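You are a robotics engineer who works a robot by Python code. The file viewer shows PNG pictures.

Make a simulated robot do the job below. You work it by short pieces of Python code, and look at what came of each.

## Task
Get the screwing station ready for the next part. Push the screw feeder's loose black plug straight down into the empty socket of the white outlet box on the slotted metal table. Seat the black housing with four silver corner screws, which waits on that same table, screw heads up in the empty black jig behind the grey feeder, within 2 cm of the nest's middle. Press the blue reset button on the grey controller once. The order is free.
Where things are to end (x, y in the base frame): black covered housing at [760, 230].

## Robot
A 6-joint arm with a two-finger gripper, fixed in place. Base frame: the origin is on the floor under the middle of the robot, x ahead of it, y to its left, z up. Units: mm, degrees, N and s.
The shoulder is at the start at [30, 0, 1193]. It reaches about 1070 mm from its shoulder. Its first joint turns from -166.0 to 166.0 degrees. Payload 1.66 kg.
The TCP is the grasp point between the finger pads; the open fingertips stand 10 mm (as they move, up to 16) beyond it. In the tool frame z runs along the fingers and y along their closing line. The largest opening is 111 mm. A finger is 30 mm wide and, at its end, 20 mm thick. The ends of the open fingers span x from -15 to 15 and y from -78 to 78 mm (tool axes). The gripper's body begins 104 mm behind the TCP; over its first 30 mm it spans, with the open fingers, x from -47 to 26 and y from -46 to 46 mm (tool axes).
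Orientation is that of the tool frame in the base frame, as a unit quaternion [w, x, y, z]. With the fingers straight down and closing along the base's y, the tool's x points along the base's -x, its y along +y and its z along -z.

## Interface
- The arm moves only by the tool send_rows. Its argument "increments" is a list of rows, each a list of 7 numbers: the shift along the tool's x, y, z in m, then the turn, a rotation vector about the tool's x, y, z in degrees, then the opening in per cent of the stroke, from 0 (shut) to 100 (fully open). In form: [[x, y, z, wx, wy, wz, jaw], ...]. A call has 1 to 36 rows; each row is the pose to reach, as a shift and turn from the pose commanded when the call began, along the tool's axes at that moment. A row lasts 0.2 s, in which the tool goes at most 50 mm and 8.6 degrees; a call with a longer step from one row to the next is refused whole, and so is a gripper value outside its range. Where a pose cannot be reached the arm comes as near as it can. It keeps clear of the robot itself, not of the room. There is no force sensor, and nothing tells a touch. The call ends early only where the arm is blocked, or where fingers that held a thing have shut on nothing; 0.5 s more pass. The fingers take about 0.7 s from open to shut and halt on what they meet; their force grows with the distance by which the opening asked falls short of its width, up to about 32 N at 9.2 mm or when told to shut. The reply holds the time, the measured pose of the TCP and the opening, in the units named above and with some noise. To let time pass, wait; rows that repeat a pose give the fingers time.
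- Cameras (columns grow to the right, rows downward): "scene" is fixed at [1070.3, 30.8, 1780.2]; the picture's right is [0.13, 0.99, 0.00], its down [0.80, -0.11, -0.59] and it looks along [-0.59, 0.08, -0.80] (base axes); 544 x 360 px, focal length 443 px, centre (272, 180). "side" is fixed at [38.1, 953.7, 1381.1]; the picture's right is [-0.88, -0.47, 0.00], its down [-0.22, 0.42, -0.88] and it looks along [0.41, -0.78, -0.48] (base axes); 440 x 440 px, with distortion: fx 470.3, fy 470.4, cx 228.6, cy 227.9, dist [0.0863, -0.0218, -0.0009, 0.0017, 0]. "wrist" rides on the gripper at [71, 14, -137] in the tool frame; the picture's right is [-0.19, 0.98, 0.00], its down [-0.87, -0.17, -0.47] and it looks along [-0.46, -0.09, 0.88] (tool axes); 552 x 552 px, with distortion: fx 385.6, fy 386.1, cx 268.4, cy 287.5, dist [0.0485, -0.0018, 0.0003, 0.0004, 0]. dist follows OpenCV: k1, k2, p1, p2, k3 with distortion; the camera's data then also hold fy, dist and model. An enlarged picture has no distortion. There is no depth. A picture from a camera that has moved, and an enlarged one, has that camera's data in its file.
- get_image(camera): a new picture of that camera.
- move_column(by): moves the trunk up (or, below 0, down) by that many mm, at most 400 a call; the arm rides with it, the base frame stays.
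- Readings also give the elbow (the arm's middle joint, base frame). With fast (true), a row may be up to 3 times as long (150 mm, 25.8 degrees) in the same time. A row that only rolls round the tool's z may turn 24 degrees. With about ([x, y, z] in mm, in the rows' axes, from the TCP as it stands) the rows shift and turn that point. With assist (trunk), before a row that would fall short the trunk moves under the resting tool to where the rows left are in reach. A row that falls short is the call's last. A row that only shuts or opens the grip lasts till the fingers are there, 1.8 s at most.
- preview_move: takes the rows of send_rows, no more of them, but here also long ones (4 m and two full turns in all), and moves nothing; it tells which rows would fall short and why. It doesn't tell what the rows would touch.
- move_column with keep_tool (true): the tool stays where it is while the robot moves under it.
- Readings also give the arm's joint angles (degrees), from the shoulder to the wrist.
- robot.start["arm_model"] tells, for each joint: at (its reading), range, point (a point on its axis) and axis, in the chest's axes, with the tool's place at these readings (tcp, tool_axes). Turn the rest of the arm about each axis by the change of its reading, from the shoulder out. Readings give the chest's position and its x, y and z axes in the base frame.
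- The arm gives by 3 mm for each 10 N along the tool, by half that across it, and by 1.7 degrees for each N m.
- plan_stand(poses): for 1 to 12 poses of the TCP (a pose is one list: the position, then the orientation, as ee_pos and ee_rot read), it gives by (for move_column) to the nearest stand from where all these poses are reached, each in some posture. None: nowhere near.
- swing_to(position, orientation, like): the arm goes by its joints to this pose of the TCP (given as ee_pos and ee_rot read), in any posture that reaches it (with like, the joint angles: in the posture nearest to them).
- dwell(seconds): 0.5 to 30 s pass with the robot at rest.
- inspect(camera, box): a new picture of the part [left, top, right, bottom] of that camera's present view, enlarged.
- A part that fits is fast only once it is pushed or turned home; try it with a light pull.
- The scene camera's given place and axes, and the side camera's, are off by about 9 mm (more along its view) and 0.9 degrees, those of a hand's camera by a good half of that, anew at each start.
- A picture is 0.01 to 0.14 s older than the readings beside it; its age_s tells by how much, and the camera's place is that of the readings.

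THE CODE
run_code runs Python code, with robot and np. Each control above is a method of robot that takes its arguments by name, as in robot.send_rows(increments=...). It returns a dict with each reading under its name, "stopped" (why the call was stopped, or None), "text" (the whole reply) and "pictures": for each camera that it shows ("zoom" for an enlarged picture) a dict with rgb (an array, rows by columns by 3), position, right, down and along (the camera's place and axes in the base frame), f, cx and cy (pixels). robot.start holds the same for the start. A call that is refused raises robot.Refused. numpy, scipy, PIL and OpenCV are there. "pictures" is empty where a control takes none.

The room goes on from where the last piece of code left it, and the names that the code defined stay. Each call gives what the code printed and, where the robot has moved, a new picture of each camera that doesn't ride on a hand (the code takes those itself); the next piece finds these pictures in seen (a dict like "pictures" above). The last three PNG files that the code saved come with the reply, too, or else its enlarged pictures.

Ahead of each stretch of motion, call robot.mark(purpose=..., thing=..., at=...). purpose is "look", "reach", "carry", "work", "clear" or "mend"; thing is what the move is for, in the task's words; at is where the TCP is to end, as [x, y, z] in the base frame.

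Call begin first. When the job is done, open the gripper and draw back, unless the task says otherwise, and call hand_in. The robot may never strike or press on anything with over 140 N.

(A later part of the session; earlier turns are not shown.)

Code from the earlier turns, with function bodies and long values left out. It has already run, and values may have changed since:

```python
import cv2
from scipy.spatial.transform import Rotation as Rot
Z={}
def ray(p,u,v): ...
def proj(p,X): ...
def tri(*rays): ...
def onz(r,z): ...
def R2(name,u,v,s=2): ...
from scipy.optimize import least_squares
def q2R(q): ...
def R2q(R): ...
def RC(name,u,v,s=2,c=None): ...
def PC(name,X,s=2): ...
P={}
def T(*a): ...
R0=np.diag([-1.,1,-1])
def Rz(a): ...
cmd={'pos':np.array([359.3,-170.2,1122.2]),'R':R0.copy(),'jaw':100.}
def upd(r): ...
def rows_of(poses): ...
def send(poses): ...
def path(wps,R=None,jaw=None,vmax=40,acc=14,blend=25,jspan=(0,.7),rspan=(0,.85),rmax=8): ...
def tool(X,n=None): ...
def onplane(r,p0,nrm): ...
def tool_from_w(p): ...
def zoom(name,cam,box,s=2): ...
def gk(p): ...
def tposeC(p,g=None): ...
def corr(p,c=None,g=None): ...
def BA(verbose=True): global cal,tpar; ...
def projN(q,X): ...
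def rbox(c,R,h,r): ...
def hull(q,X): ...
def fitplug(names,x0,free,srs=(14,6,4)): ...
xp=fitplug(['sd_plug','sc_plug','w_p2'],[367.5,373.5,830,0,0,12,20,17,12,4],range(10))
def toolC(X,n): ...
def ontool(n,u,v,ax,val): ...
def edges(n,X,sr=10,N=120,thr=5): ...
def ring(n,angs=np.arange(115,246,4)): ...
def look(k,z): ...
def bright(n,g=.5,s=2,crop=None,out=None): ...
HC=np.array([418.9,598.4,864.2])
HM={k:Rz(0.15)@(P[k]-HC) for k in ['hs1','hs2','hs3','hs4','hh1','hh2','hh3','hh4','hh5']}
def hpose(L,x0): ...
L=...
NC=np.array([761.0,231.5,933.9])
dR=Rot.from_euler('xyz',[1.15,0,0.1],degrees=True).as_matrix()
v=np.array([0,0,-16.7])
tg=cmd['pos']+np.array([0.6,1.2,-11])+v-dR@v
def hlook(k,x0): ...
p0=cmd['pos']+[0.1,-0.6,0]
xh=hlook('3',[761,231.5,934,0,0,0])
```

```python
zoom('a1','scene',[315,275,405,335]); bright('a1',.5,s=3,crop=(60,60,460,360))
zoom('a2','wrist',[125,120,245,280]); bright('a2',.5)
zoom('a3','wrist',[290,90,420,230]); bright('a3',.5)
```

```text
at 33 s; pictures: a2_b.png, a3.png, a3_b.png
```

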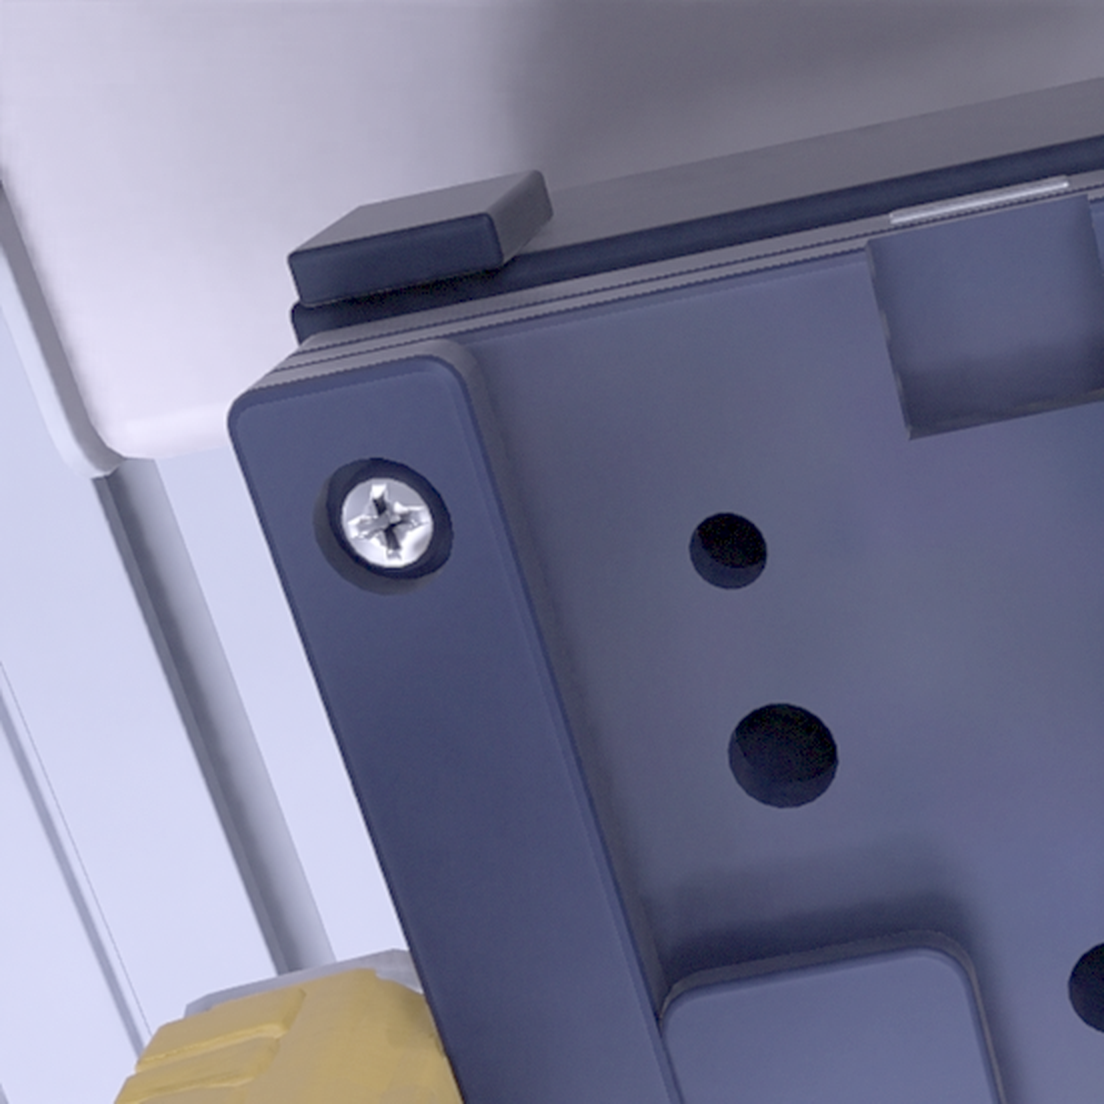

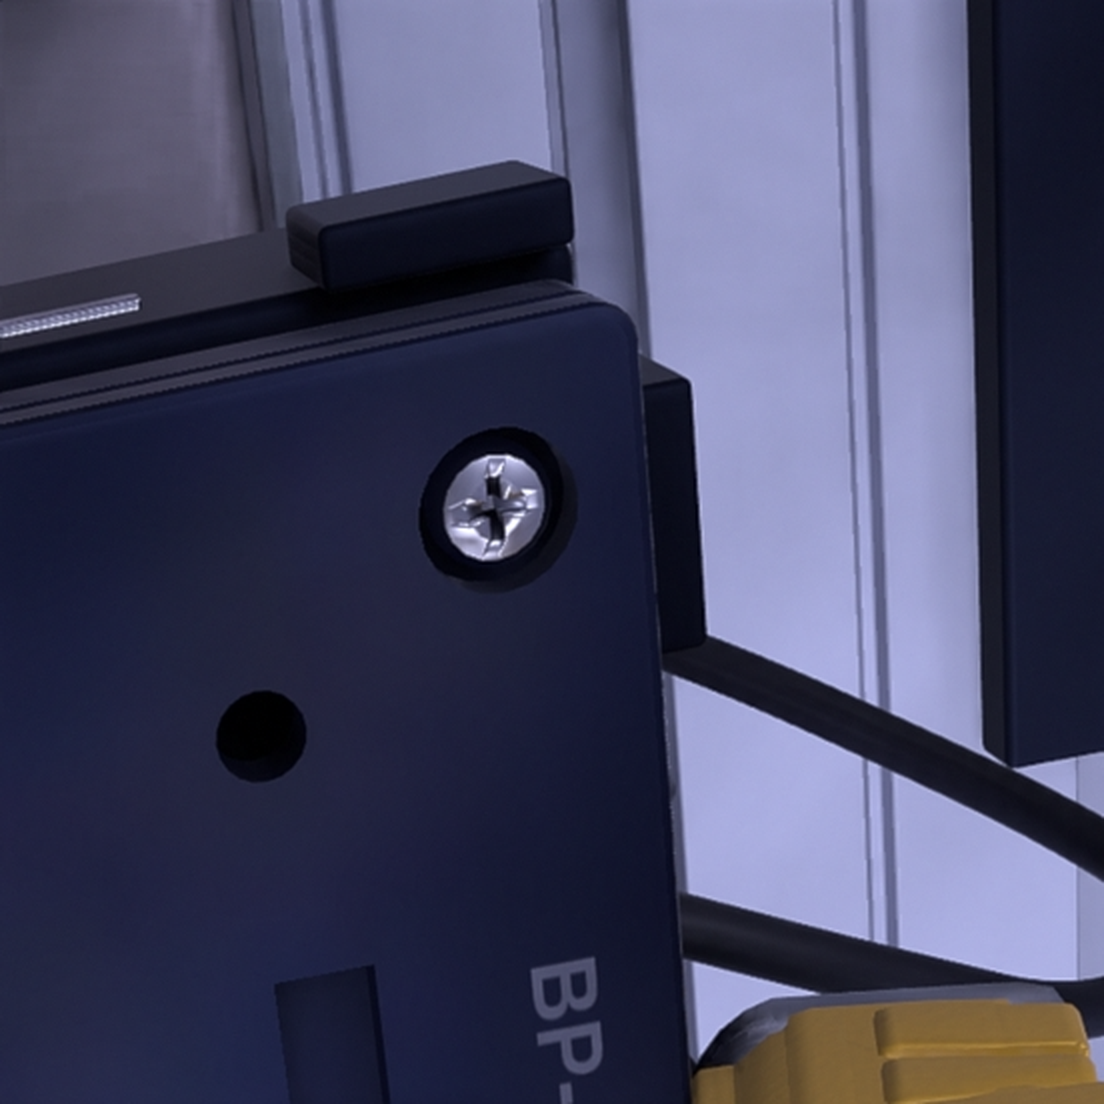

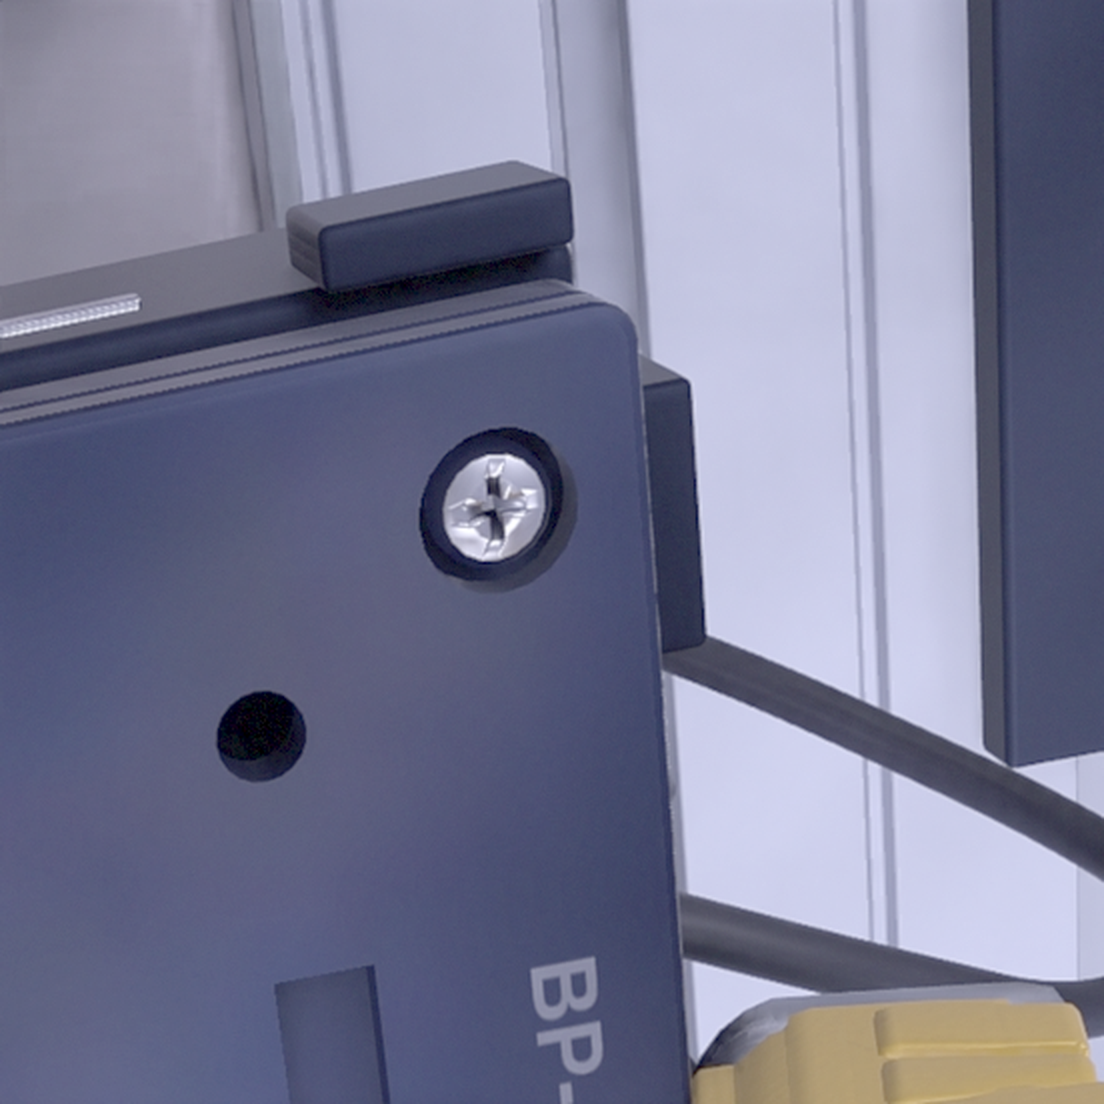

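View /workdir/runs/start0/a1_b.png

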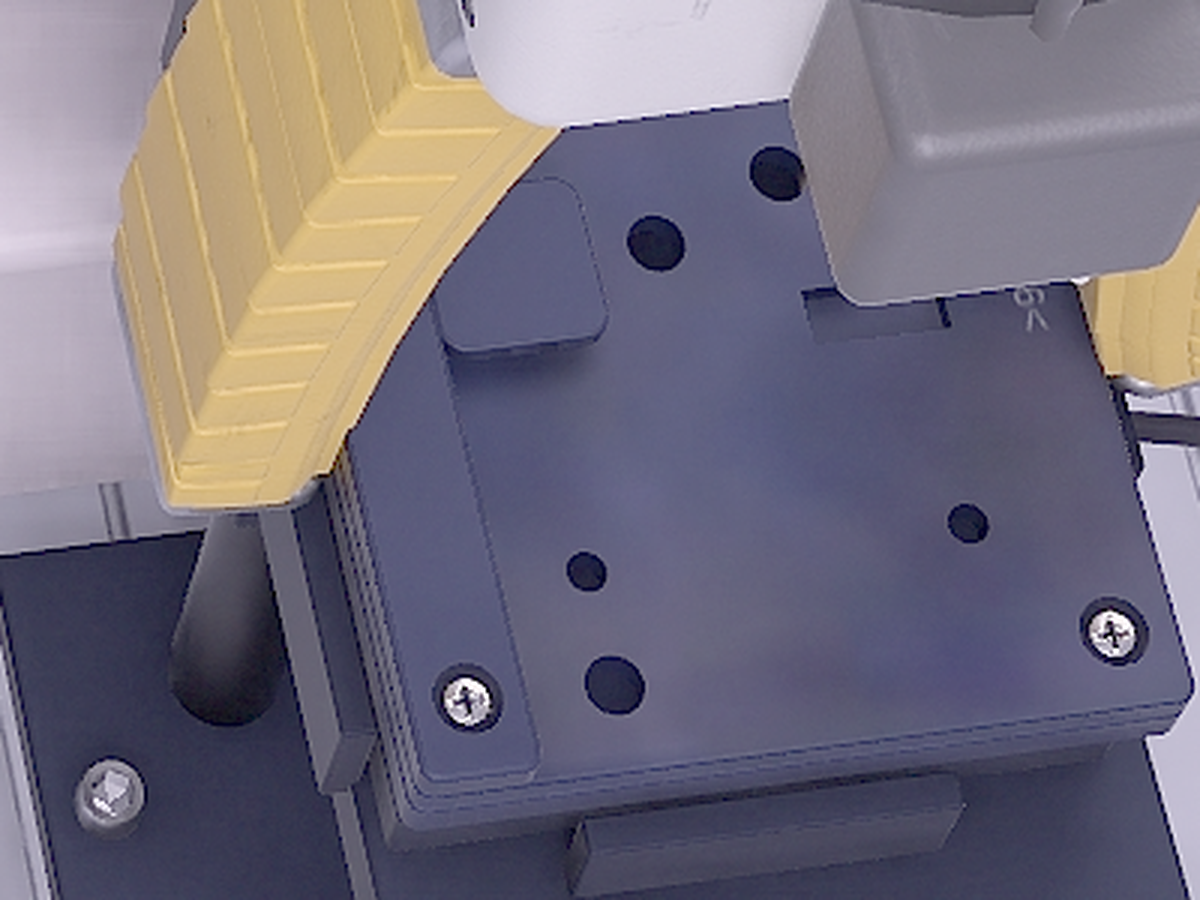

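```python
p0=cmd['pos']+[0,0,3.8]
robot.mark(purpose='clear',thing='black housing',at=list(map(float,p0)))
r=send([(p0+[0,0,dz],cmd['R'],j) for dz,j in ((0,0),(0,68),(0,72),(0,76),(0.5,80),(2,86))])
xh=hlook('4',[761,231.5,934,0,0,0])
```

```text
t 34.8 pos [761.7 232.5 955.2] cmd [761.7  232.26 955.3 ] rot err [-0.12 -0.12  0.13] w 95.6 stop None J [-17.3, 67.5, 0.0, 112.2, 0.9, 89.6, 17.2] elbow [361.4, 104.7, 1337.1] chest [-0.0, -0.5, 1193.5]
12
[760.96 230.79 933.35  -0.21  -0.04  -0.09] [0.32 0.15 0.33 0.16 0.04 0.12 0.32 0.05 0.26 0.09 0.16 0.16]
offset [-0.  -0.7 -0.6]
at 35 s; pictures: scene, side, sd_j4_b.png, sc_j4_b.png, w_j4_b.png
```

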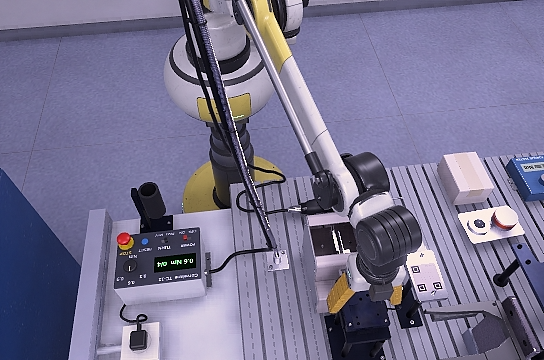

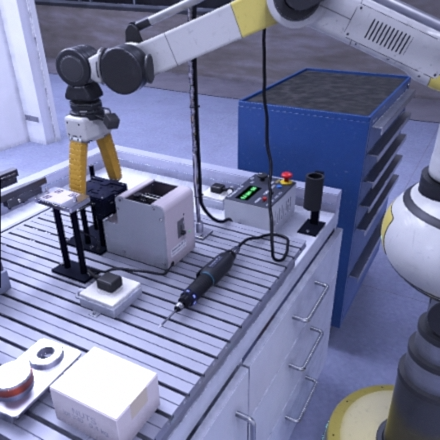

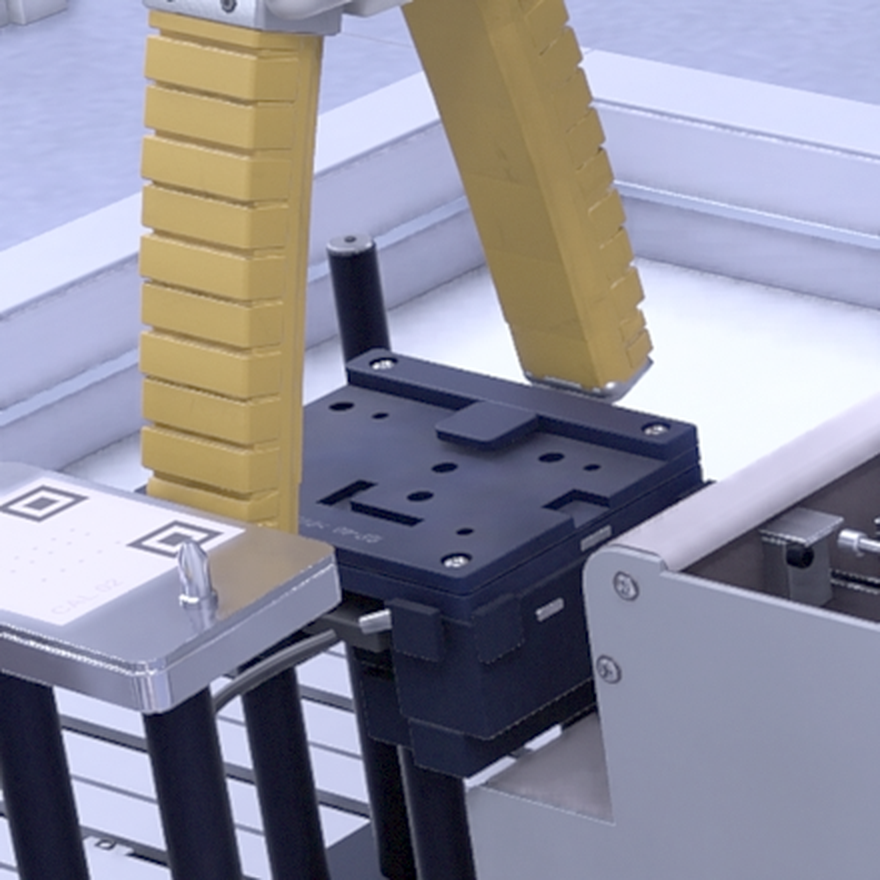

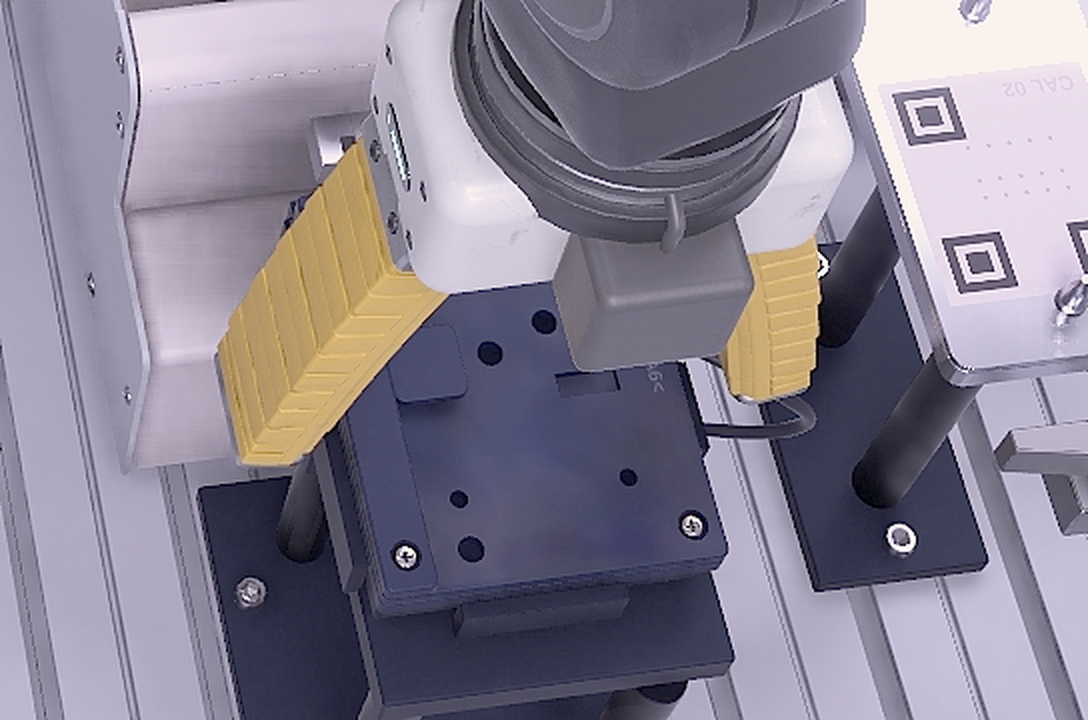

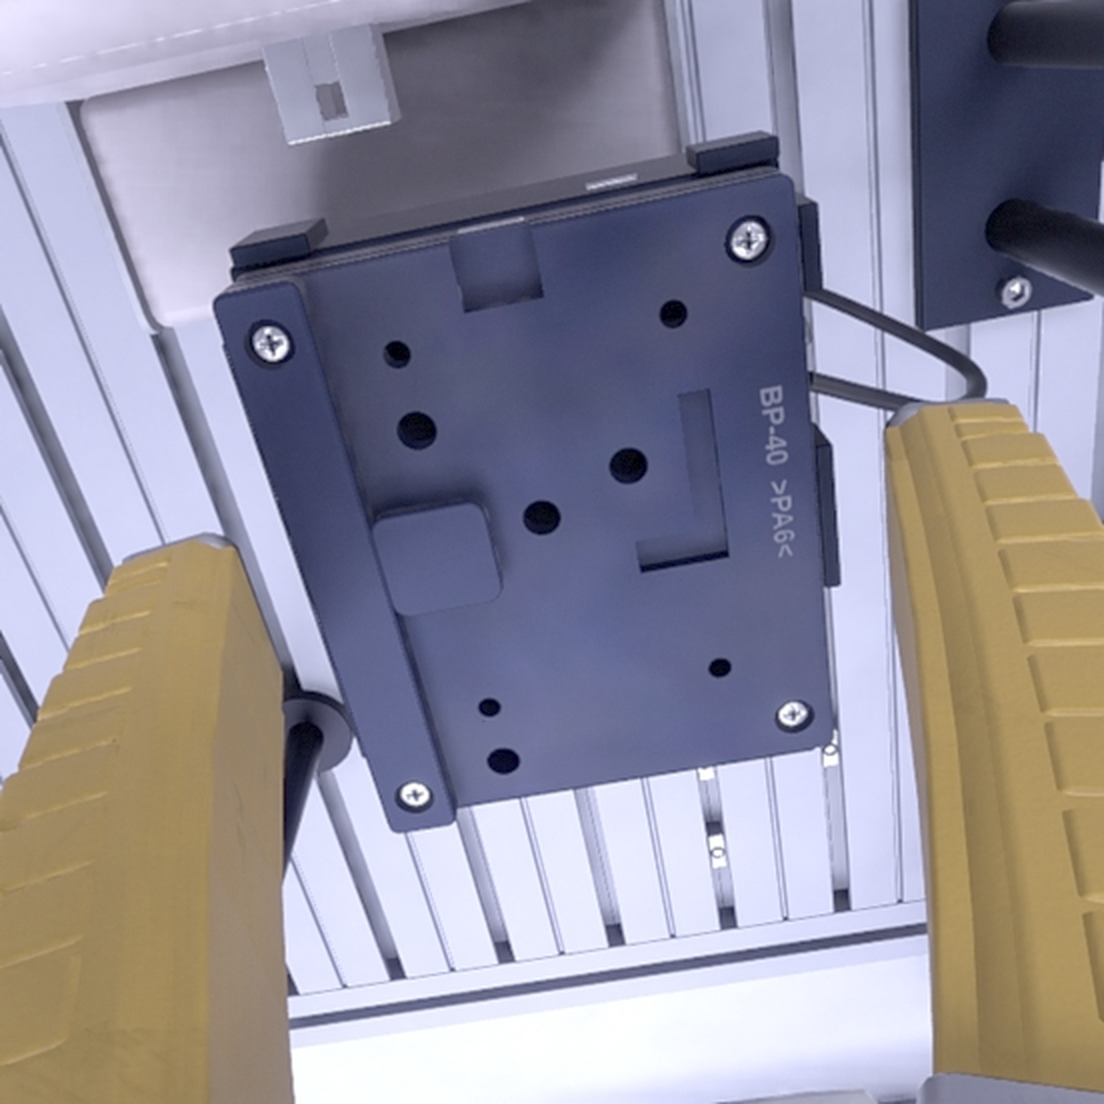

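```python
tg=[720,285,1120]
robot.mark(purpose='clear',thing='black housing',at=tg)
r=send(path([[761.7,232.3,1040],tg],R=R0,jaw=100,vmax=40,acc=12,blend=14,jspan=(.1,.8),rspan=(.2,.9)))
zoom('sd_e','side',[72,240,146,314]); zoom('sc_e','scene',[365,205,455,265])
xq=fitplug(['sd_e','sc_e'],[601,398.5,843,0,0,0,*xp[6:]],range(6),srs=(6,4,3)); print('gap',xq[2]-11.9-P['o1'][2])
zoom('sd_e','side',[60,160,220,320])
zoom('sc_e2','scene',[300,255,435,345]); 
zoom('sc_e3','scene',[105,222,225,302])
```

```text
t 36.7 pos [ 720.4  285.4 1120.6] cmd [ 720.  285. 1120.] rot err [-0.11  0.11  0.11] w 109.1 stop None J [-22.5, 54.3, 0.0, 96.9, -0.2, 90.1, 22.3] elbow [310.2, 119.4, 1411.6] chest [0.1, -0.3, 1193.5]
[600.76 398.53 843.12   0.7   -0.43  -0.27  19.94  17.92  11.85   6.24] 0.0856834526375415
gap -0.03352132382076434
at 37 s; pictures: scene, side, sd_e.png, sc_e2.png, sc_e3.png
```

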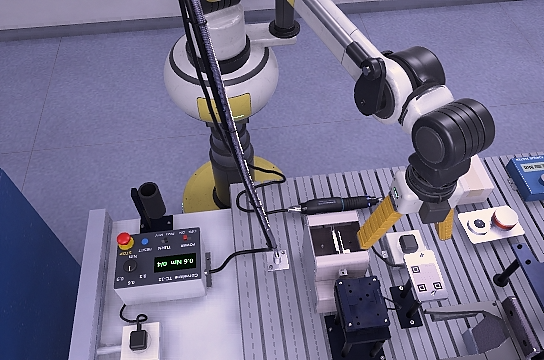

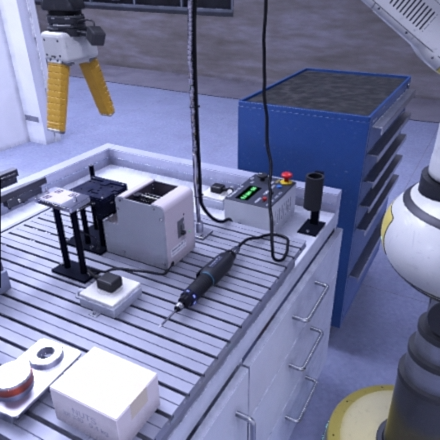

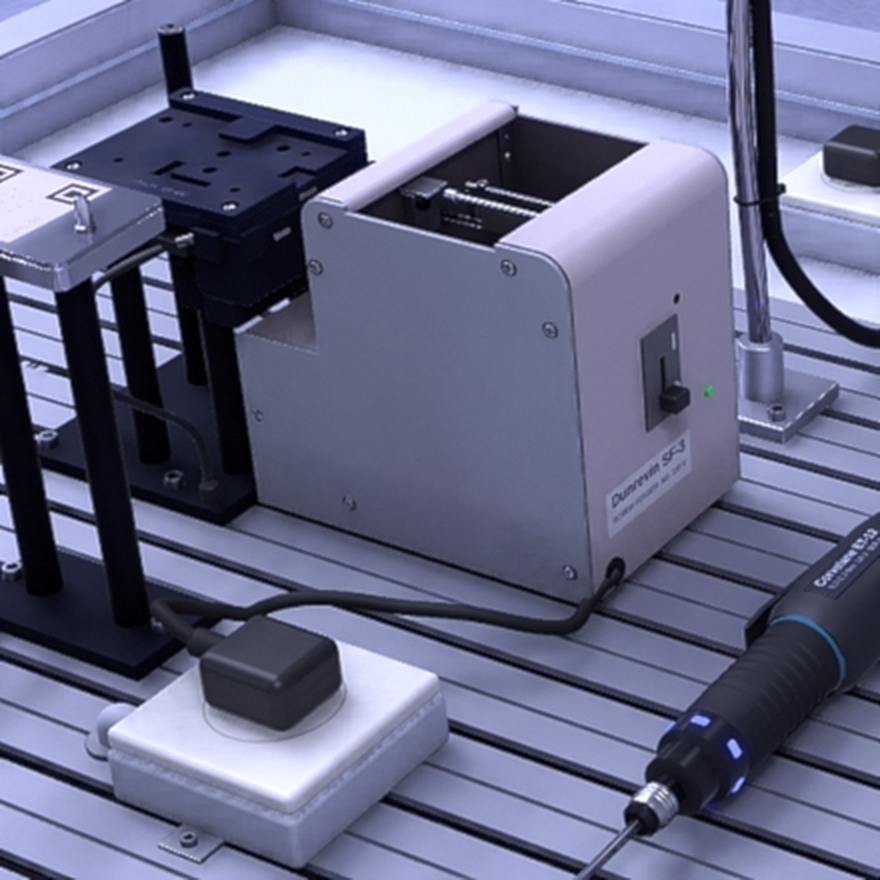

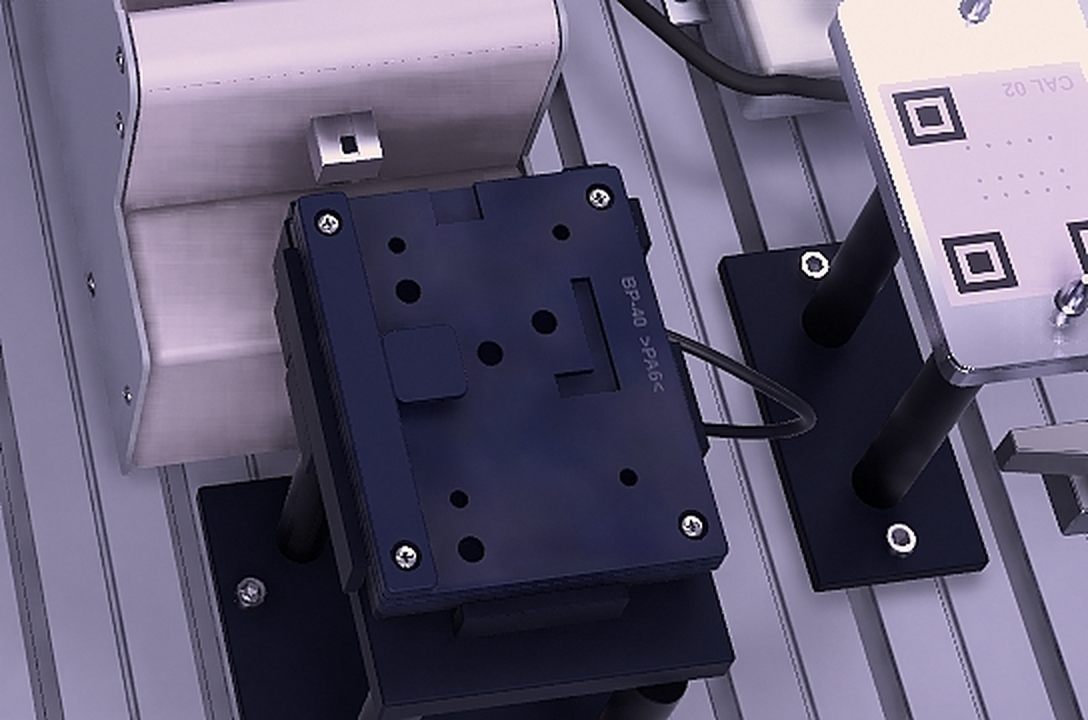

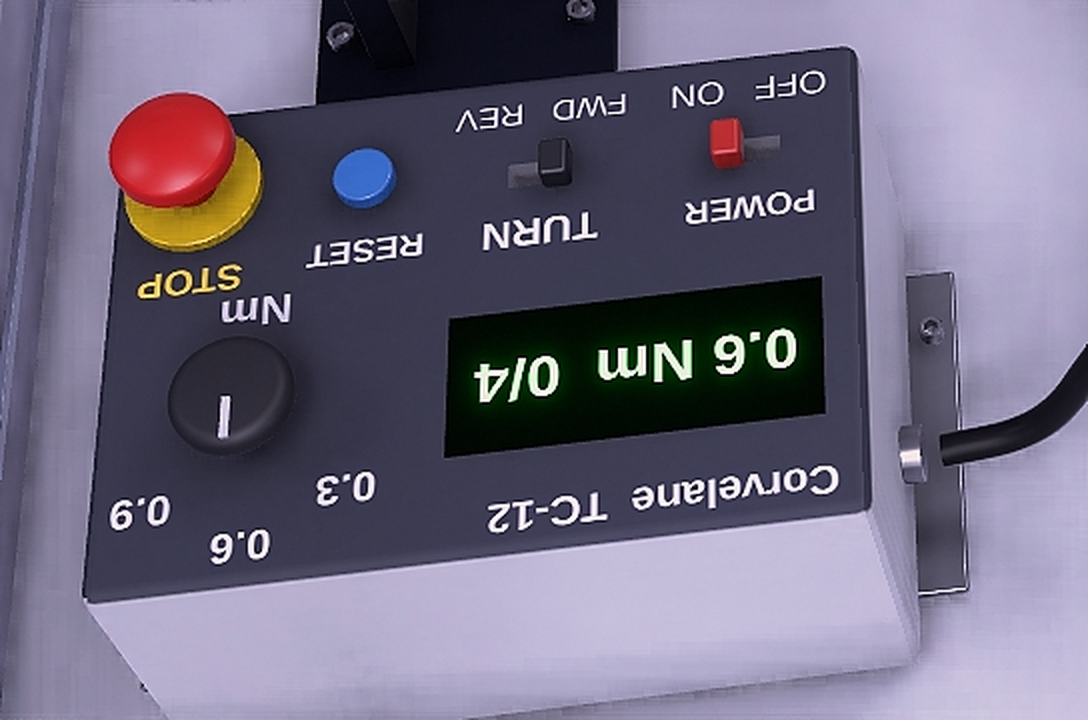

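Request:
hand_in()

```text
Handed in.
```

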